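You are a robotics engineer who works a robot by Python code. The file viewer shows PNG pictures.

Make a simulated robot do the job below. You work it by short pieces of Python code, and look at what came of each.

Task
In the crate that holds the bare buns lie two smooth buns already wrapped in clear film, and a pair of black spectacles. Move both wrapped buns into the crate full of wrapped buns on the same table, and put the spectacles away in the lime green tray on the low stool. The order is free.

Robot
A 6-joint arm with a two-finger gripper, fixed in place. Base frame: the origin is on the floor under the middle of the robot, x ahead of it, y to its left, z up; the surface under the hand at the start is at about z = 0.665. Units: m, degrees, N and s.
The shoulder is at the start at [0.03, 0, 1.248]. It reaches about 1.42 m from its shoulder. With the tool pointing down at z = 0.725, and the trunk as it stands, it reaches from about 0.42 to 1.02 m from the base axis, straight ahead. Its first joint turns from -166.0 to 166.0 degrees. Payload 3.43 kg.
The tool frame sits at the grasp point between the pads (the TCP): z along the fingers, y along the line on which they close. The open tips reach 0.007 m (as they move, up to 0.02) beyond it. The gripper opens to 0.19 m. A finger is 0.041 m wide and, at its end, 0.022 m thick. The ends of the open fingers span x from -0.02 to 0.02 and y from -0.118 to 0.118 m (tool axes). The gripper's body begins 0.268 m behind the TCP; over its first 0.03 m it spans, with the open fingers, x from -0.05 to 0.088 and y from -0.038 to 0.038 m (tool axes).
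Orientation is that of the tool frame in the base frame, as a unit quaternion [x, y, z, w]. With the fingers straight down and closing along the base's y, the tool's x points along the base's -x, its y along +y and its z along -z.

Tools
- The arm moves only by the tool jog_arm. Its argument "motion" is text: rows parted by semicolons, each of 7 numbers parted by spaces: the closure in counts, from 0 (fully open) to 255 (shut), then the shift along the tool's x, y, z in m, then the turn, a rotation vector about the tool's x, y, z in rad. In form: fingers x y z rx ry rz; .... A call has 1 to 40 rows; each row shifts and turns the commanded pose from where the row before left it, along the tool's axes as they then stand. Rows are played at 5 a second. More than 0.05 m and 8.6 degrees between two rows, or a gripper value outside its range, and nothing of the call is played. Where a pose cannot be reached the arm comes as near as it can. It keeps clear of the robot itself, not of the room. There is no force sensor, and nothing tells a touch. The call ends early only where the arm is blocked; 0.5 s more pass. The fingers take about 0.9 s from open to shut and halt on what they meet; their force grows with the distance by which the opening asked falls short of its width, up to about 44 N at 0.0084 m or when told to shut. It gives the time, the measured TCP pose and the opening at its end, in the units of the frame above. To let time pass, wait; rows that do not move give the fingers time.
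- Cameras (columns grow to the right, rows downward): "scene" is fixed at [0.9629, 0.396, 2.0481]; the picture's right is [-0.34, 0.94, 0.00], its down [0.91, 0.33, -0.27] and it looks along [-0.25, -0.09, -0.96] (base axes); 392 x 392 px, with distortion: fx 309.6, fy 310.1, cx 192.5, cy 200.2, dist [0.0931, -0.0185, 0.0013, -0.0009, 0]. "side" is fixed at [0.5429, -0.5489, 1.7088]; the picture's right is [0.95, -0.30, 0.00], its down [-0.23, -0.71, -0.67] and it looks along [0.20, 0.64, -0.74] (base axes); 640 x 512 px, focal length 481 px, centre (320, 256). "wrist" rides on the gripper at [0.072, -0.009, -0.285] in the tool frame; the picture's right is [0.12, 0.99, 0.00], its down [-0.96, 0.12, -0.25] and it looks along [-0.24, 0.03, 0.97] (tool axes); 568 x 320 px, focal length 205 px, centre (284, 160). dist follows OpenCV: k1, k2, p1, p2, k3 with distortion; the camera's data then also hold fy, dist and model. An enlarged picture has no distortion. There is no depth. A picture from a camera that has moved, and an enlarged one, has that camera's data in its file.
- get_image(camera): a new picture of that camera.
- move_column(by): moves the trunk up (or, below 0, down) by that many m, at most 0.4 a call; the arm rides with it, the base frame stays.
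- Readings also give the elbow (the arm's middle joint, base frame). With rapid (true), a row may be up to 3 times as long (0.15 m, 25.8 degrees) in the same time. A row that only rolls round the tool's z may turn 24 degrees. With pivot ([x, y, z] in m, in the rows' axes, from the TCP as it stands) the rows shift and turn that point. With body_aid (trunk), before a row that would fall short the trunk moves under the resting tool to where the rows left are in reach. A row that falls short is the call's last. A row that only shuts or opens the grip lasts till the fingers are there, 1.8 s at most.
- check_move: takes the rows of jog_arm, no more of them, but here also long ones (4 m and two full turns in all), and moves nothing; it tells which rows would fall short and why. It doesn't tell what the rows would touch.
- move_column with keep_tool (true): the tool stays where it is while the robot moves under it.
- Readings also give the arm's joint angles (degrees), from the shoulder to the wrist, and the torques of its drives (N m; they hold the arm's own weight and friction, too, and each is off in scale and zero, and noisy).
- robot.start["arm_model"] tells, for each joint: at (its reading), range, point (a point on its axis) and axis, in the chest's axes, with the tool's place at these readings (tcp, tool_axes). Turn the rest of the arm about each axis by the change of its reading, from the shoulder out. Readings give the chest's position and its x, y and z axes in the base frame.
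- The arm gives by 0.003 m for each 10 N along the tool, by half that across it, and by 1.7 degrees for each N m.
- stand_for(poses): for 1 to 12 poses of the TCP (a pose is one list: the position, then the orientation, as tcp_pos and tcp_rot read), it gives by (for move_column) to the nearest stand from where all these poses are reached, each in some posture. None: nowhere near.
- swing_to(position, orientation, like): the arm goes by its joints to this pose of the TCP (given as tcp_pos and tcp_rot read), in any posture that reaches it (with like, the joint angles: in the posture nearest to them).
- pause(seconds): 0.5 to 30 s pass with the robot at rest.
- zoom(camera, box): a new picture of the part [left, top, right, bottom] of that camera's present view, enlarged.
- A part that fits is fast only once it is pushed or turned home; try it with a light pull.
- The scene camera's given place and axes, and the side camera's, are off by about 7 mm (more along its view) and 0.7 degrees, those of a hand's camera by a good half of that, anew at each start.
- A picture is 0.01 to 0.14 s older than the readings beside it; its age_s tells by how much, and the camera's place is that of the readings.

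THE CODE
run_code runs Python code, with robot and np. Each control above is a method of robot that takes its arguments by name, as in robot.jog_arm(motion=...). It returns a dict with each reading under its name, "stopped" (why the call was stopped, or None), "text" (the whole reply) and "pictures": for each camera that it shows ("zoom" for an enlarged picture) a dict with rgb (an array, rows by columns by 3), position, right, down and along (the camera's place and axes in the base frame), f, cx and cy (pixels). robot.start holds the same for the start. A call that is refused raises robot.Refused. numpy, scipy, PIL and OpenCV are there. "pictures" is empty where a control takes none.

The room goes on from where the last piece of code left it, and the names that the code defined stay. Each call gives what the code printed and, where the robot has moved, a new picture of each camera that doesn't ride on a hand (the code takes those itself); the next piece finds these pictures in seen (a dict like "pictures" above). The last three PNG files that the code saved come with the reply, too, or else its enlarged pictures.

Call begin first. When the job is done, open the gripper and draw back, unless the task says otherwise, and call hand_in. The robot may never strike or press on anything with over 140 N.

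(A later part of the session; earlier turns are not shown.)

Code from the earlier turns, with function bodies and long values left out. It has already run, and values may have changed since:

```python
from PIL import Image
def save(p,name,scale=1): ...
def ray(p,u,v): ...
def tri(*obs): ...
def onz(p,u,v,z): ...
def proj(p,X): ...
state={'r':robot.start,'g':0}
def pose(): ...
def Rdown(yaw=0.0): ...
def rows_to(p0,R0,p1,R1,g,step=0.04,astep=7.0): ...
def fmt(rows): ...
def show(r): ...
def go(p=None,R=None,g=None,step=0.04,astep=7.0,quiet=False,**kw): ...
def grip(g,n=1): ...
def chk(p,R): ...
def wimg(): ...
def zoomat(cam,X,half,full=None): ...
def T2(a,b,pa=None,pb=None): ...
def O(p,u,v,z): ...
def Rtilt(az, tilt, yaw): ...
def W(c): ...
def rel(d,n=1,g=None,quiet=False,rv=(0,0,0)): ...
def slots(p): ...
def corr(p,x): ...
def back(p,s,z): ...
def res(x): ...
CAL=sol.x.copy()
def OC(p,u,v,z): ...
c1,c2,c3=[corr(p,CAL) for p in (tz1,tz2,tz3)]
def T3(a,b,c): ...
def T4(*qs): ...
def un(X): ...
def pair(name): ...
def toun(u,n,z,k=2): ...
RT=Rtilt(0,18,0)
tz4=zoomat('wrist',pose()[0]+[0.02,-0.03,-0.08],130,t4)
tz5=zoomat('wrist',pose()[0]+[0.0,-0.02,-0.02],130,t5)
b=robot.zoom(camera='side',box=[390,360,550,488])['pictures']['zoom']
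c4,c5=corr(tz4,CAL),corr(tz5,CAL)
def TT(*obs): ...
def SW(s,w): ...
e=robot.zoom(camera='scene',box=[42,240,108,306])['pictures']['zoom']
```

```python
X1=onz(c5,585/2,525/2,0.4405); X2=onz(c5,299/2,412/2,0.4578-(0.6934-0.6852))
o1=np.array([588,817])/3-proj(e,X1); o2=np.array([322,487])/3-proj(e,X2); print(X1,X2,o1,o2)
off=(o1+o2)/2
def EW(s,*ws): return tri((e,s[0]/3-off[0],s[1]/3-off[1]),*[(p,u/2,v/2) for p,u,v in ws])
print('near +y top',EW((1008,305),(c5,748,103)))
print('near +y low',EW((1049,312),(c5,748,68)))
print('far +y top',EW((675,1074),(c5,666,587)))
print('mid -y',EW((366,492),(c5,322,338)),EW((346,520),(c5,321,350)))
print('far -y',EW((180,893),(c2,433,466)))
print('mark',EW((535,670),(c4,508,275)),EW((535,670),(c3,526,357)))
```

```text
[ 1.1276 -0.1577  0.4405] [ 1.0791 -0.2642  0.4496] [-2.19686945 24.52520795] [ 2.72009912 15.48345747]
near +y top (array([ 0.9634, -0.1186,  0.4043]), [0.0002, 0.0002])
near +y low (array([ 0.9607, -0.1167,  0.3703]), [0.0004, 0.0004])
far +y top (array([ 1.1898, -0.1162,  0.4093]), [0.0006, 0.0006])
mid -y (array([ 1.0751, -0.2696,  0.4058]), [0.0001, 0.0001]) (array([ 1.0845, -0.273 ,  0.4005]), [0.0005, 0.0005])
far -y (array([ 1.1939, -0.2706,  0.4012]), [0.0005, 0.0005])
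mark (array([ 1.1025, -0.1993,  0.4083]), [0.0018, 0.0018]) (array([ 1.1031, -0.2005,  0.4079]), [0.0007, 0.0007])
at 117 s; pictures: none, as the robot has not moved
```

```python
def wz(): return robot.zoom(camera='wrist',box=[194,105,354,195])['pictures']['zoom']
def dark(p):
    a=np.asarray(p['rgb']).astype(float); return a.max(2)<38
ref=wz(); ims=[ref['rgb']]
for z in (0.445,0.440,0.437):
    p,_=pose(); rel([0,0,z-p[2]],3); a=wz(); ims.append(a['rgb'])
Image.fromarray(np.vstack([np.hstack(ims[:2]),np.hstack(ims[2:])])).resize((1704,960),Image.LANCZOS).save('seq.png')
```

```text
t 118.4 pos [1.0411, -0.1491, 0.4475] z-axis [ 0.304 -0.002 -0.953] y-axis [ 0.     1.    -0.002] w 0.0058 stop None 
  q [9.5, 78.0, 0.0, 58.6, 6.4, 25.9, -14.8] tq [-1.09, -62.44, -4.18, -12.47, 0.58, -0.87, -0.76] trunk [-0.025, 0.415]
t 119.3 pos [1.0406, -0.1484, 0.4411] z-axis [ 0.31  -0.004 -0.951] y-axis [ 0.003  1.    -0.004] w 0.0058 stop None 
  q [9.5, 78.3, 0.0, 58.7, 6.6, 25.2, -15.1] tq [-0.64, -57.0, -3.93, -11.91, 0.37, -0.38, -0.67] trunk [-0.025, 0.415]
t 120.4 pos [1.0402, -0.1491, 0.4345] z-axis [ 0.31  -0.004 -0.951] y-axis [ 0.003  1.    -0.004] w 0.0058 stop None 
  q [9.6, 78.7, 0.0, 58.7, 6.7, 24.8, -15.2] tq [-1.27, -56.47, -4.24, -10.23, 0.3, -0.36, -0.63] trunk [-0.025, 0.415]
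at 121 s; pictures: scene, side, seq.png
```

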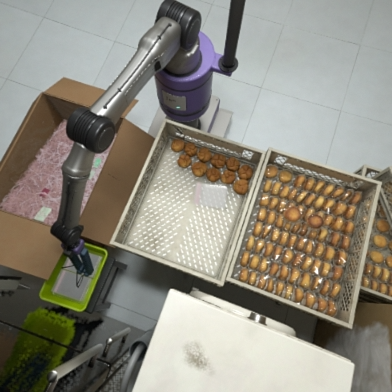

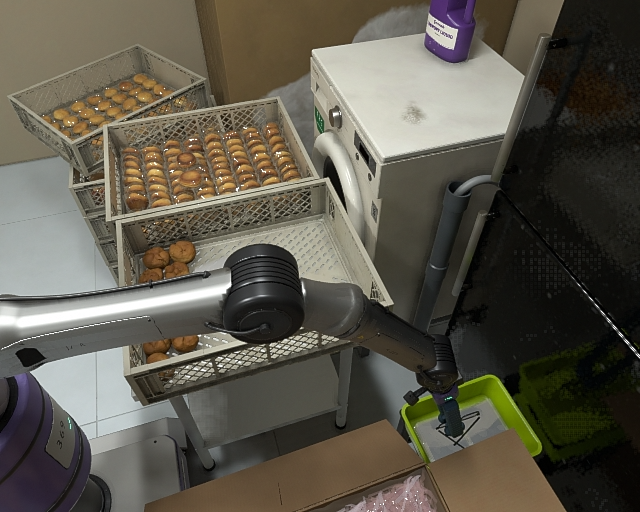

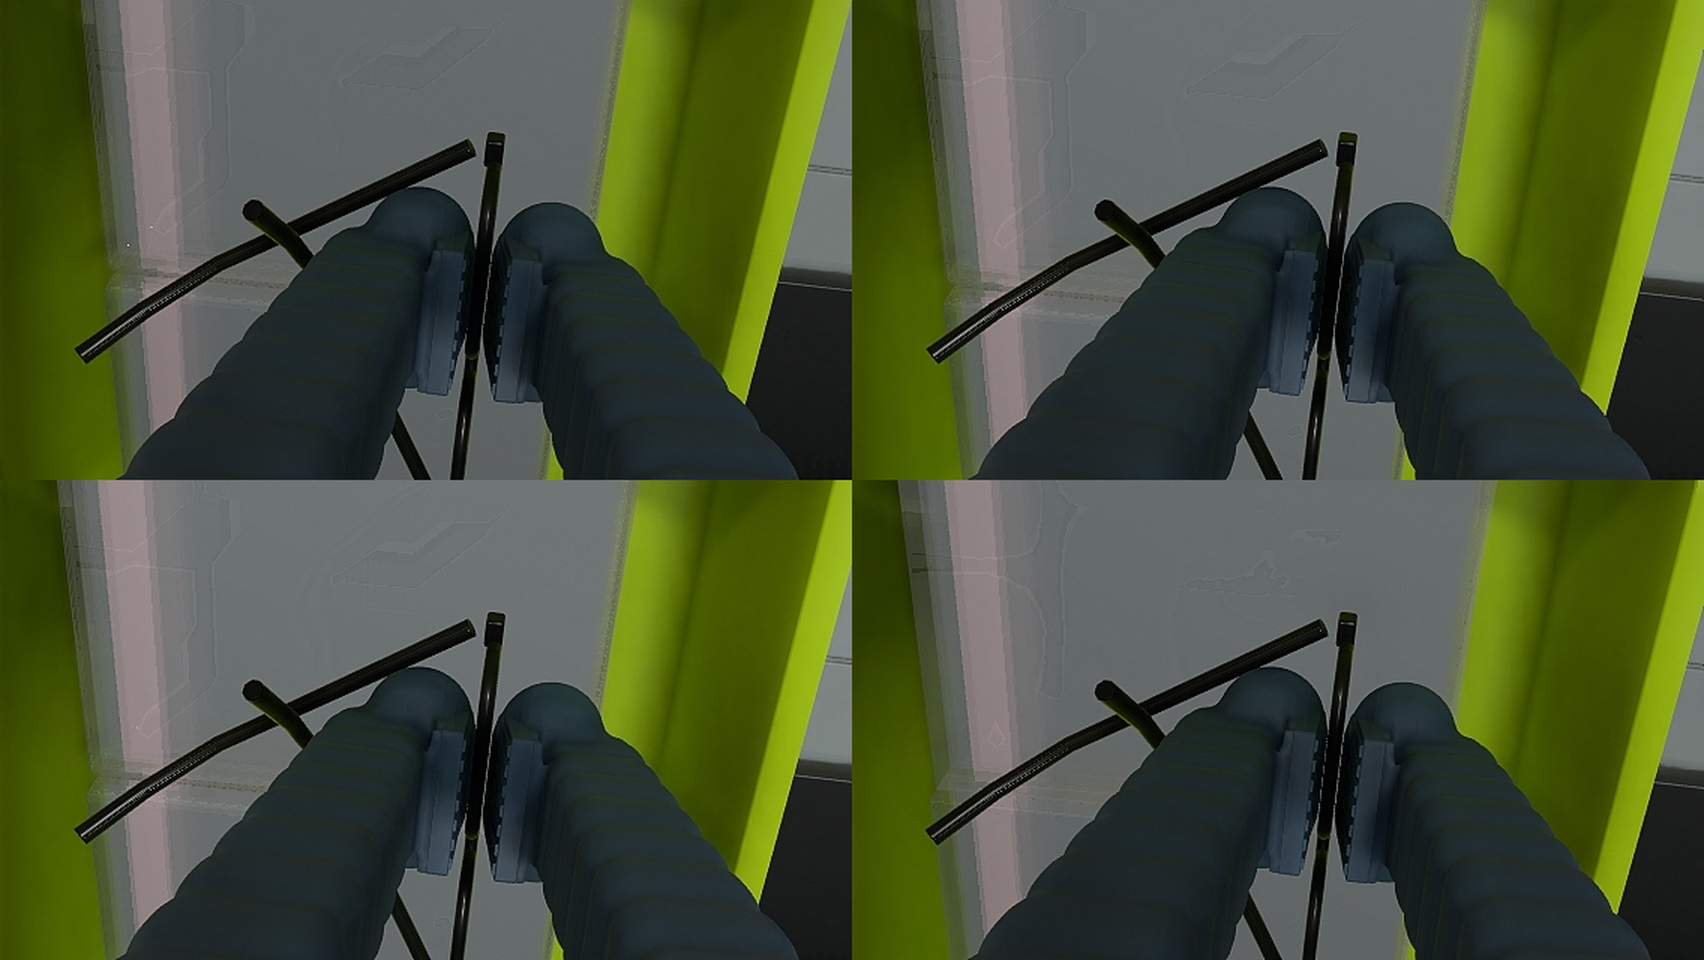

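```python
rel([0,0,0.003],1)
r=robot.jog_arm(motion=fmt([[c,0,0,0,0,0,0] for c in (246,240,234,234)])); state['r']=r; state['g']=234; show(r)
ims=[wz()['rgb']]
rel([0,0,0.012],3); ims.append(wz()['rgb'])
Image.fromarray(np.hstack(ims)).resize((1704,480),Image.LANCZOS).save('seq.png')
e=robot.zoom(camera='scene',box=[42,240,108,306])['pictures']['zoom']; save(e,'e.png',2)
```

```text
t 121.2 pos [1.0377, -0.1487, 0.437] z-axis [ 0.308 -0.004 -0.951] y-axis [ 0.003  1.    -0.004] w 0.0058 stop None 
  q [9.6, 78.6, 0.0, 58.7, 6.6, 25.1, -15.1] tq [-1.73, -58.03, -5.06, -11.87, 0.45, -0.73, -0.55] trunk [-0.025, 0.415]
t 122.4 pos [1.0379, -0.1489, 0.4372] z-axis [ 0.304 -0.002 -0.953] y-axis [ 0.     1.    -0.002] w 0.0157 stop None 
  q [9.6, 78.7, 0.0, 58.3, 6.4, 25.6, -14.9] tq [-1.69, -62.78, -3.55, -12.98, 0.77, -0.98, -0.69] trunk [-0.025, 0.415]
t 123.6 pos [1.0398, -0.1488, 0.4486] z-axis [ 0.304 -0.002 -0.953] y-axis [ 0.     1.    -0.002] w 0.0157 stop None 
  q [9.6, 77.6, 0.0, 59.1, 6.4, 25.8, -14.9] tq [-0.65, -61.46, -2.64, -13.61, 0.41, -0.66, -0.61] trunk [-0.025, 0.415]
at 125 s; pictures: scene, side, seq.png, e.png
```

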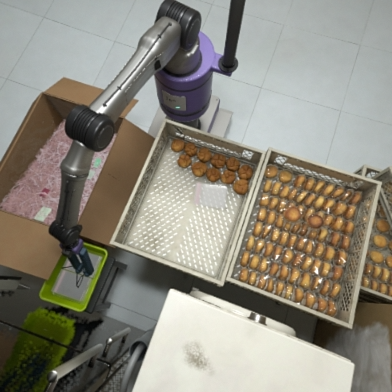

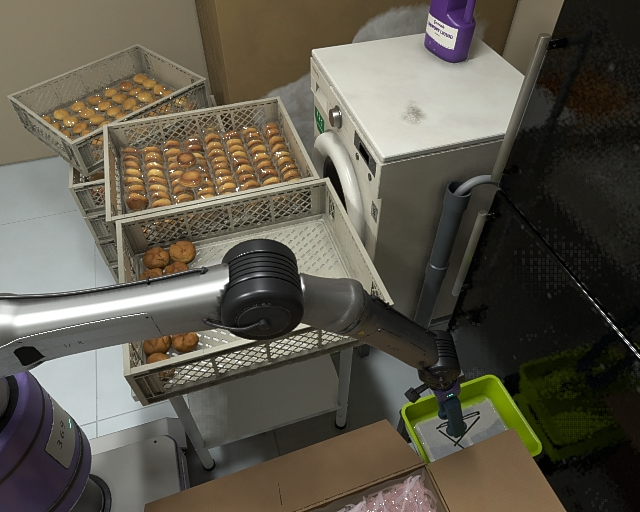

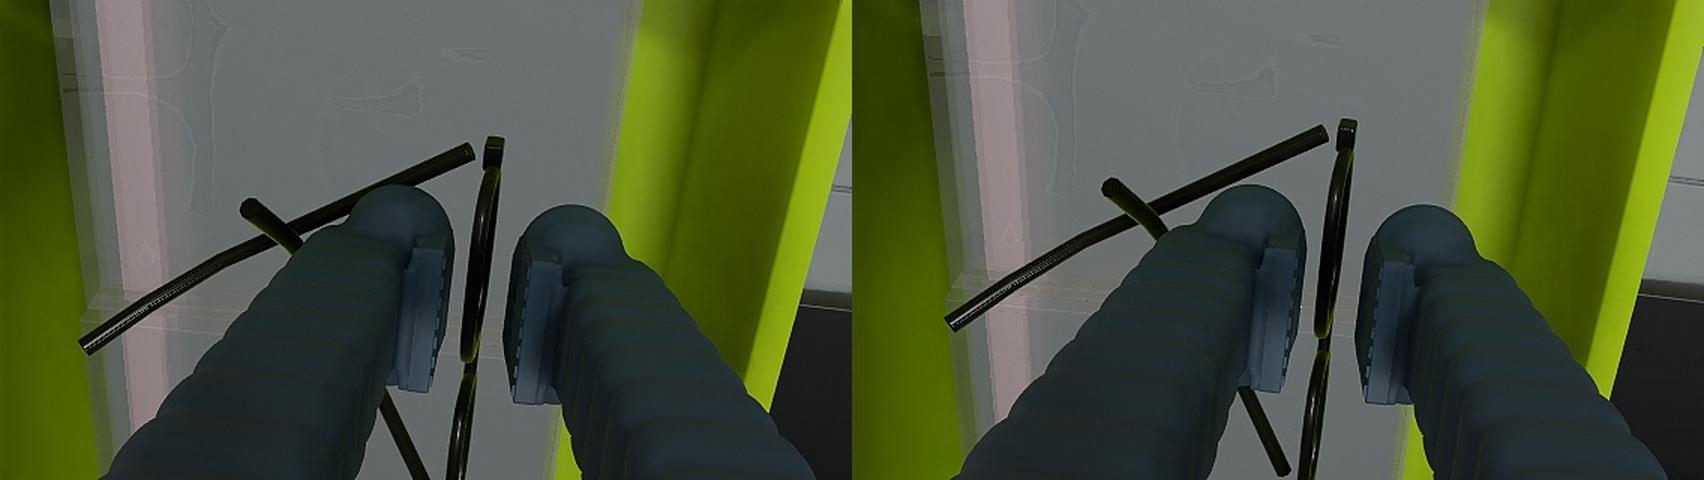

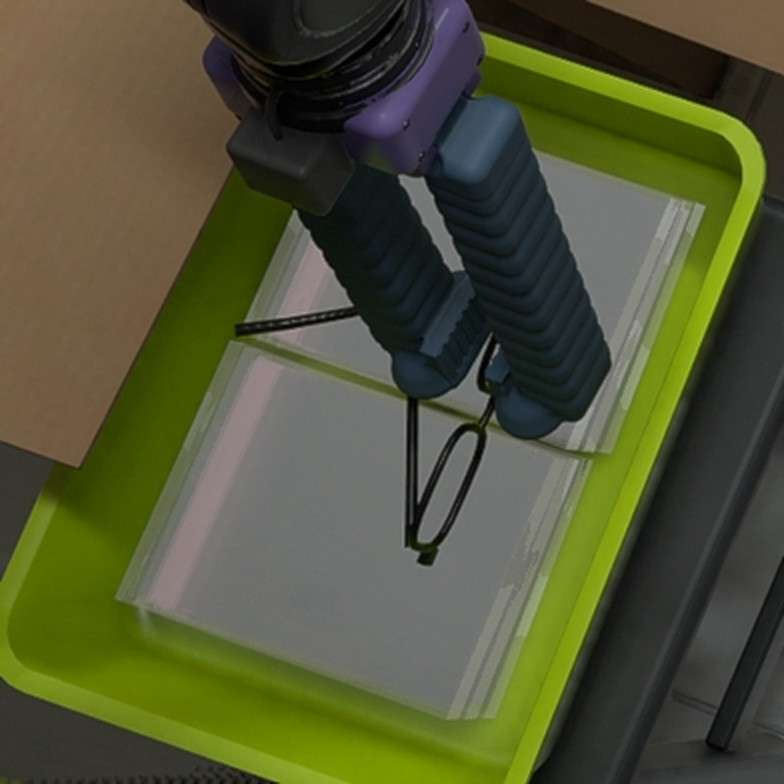

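```python
rel([0,0,0.04],4)
go([1.03,-0.14,0.62],RT,step=0.03)
t6=wimg(); a=zoomat('wrist',[1.06,-0.18,0.42],100,t6); save(a,'wz.png',1.5)
go([0.92,-0.14,0.93],RT,step=0.04)
r=robot.move_column(by=0.2); state['r']=r; show(r)
go([0.70,0.20,1.10],Rdown(0),g=0)
robot.pause(seconds=2)
e=robot.zoom(camera='scene',box=[20,220,130,330])['pictures']['zoom']; save(e,'e.png',2)
f=robot.zoom(camera='side',box=[90,90,400,338])['pictures']['zoom']; save(f,'f.png',2)
```

```text
t 125.7 pos [1.0379, -0.1478, 0.4883] z-axis [ 0.304 -0.004 -0.953] y-axis [ 0.001  1.    -0.004] w 0.0157 stop None 
  q [9.5, 74.2, 0.0, 61.7, 6.2, 26.6, -14.6] tq [-0.81, -59.38, -3.18, -13.62, 0.55, -0.61, -0.64] trunk [-0.025, 0.415]
t 127.3 pos [1.0327, -0.1416, 0.6211] z-axis [ 0.308  0.002 -0.951] y-axis [-0.     1.     0.002] w 0.0157 stop None 
  q [9.3, 63.5, 0.0, 67.3, 5.8, 31.6, -13.7] tq [-1.42, -57.2, -4.41, -13.8, 0.52, -0.97, -0.52] trunk [-0.025, 0.415]
t 129.7 pos [0.9193, -0.1427, 0.9299] z-axis [ 0.31  -0.002 -0.951] y-axis [ 0.002  1.    -0.002] w 0.0157 stop None 
  q [10.6, 35.9, 0.0, 81.6, 4.6, 44.6, -13.3] tq [-1.9, -45.7, -3.77, -14.76, 0.61, -0.9, -0.47] trunk [-0.025, 0.415]
t 132.7 pos [0.92, -0.1419, 1.1285] z-axis [ 0.308  0.    -0.951] y-axis [0. 1. 0.] w 0.0157 stop None 
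  q [10.5, 35.8, 0.0, 81.3, 4.5, 45.1, -13.2] tq [-1.83, -46.74, -4.69, -15.26, 0.27, -0.63, -0.51] trunk [-0.225, 0.215]
t 135.6 pos [0.6991, 0.2007, 1.102] z-axis [ 0.01  -0.008 -1.   ] y-axis [ 0.002  1.    -0.008] w 0.1899 stop None 
  q [-17.1, 28.9, 0.0, 95.3, -0.8, 55.4, 17.6] tq [-3.0, -41.24, -2.73, -14.79, 0.23, -0.24, -0.46] trunk [-0.225, 0.215]
at 139 s; pictures: scene, side, wz.png, e.png, f.png
```

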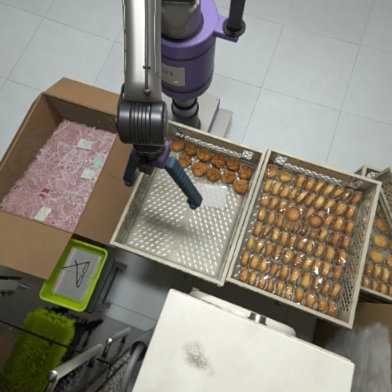

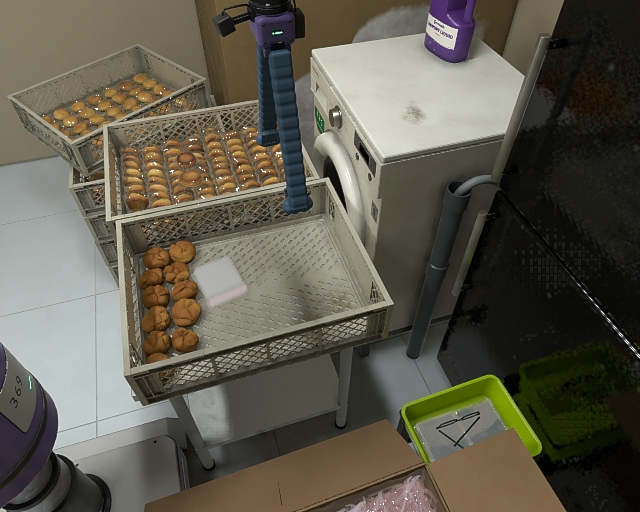

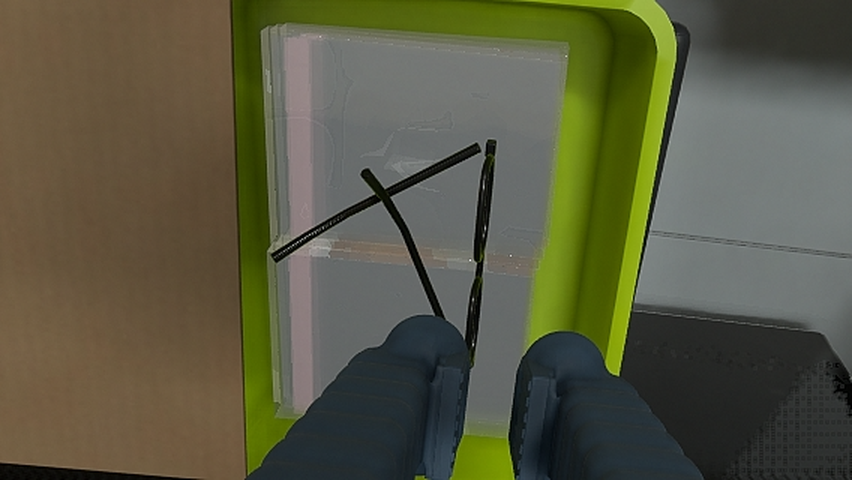

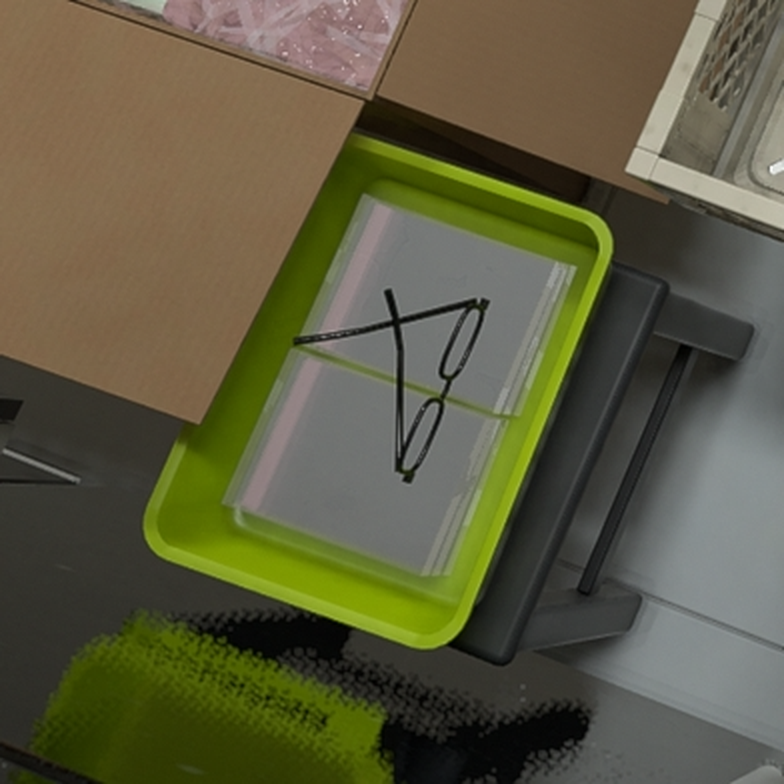

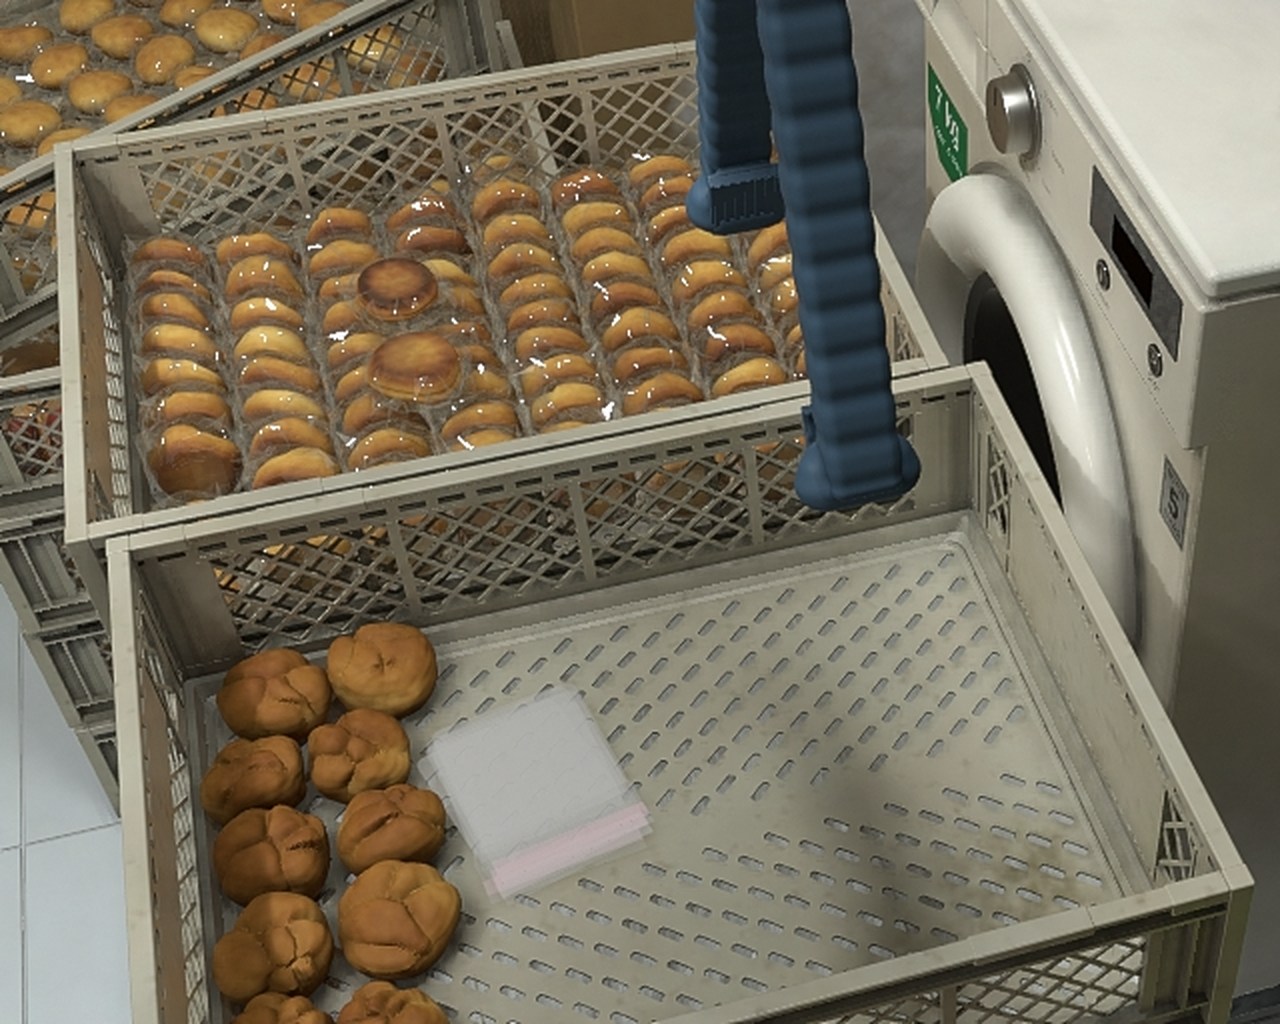

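Request:
hand_in()

```text
Handed in.
```

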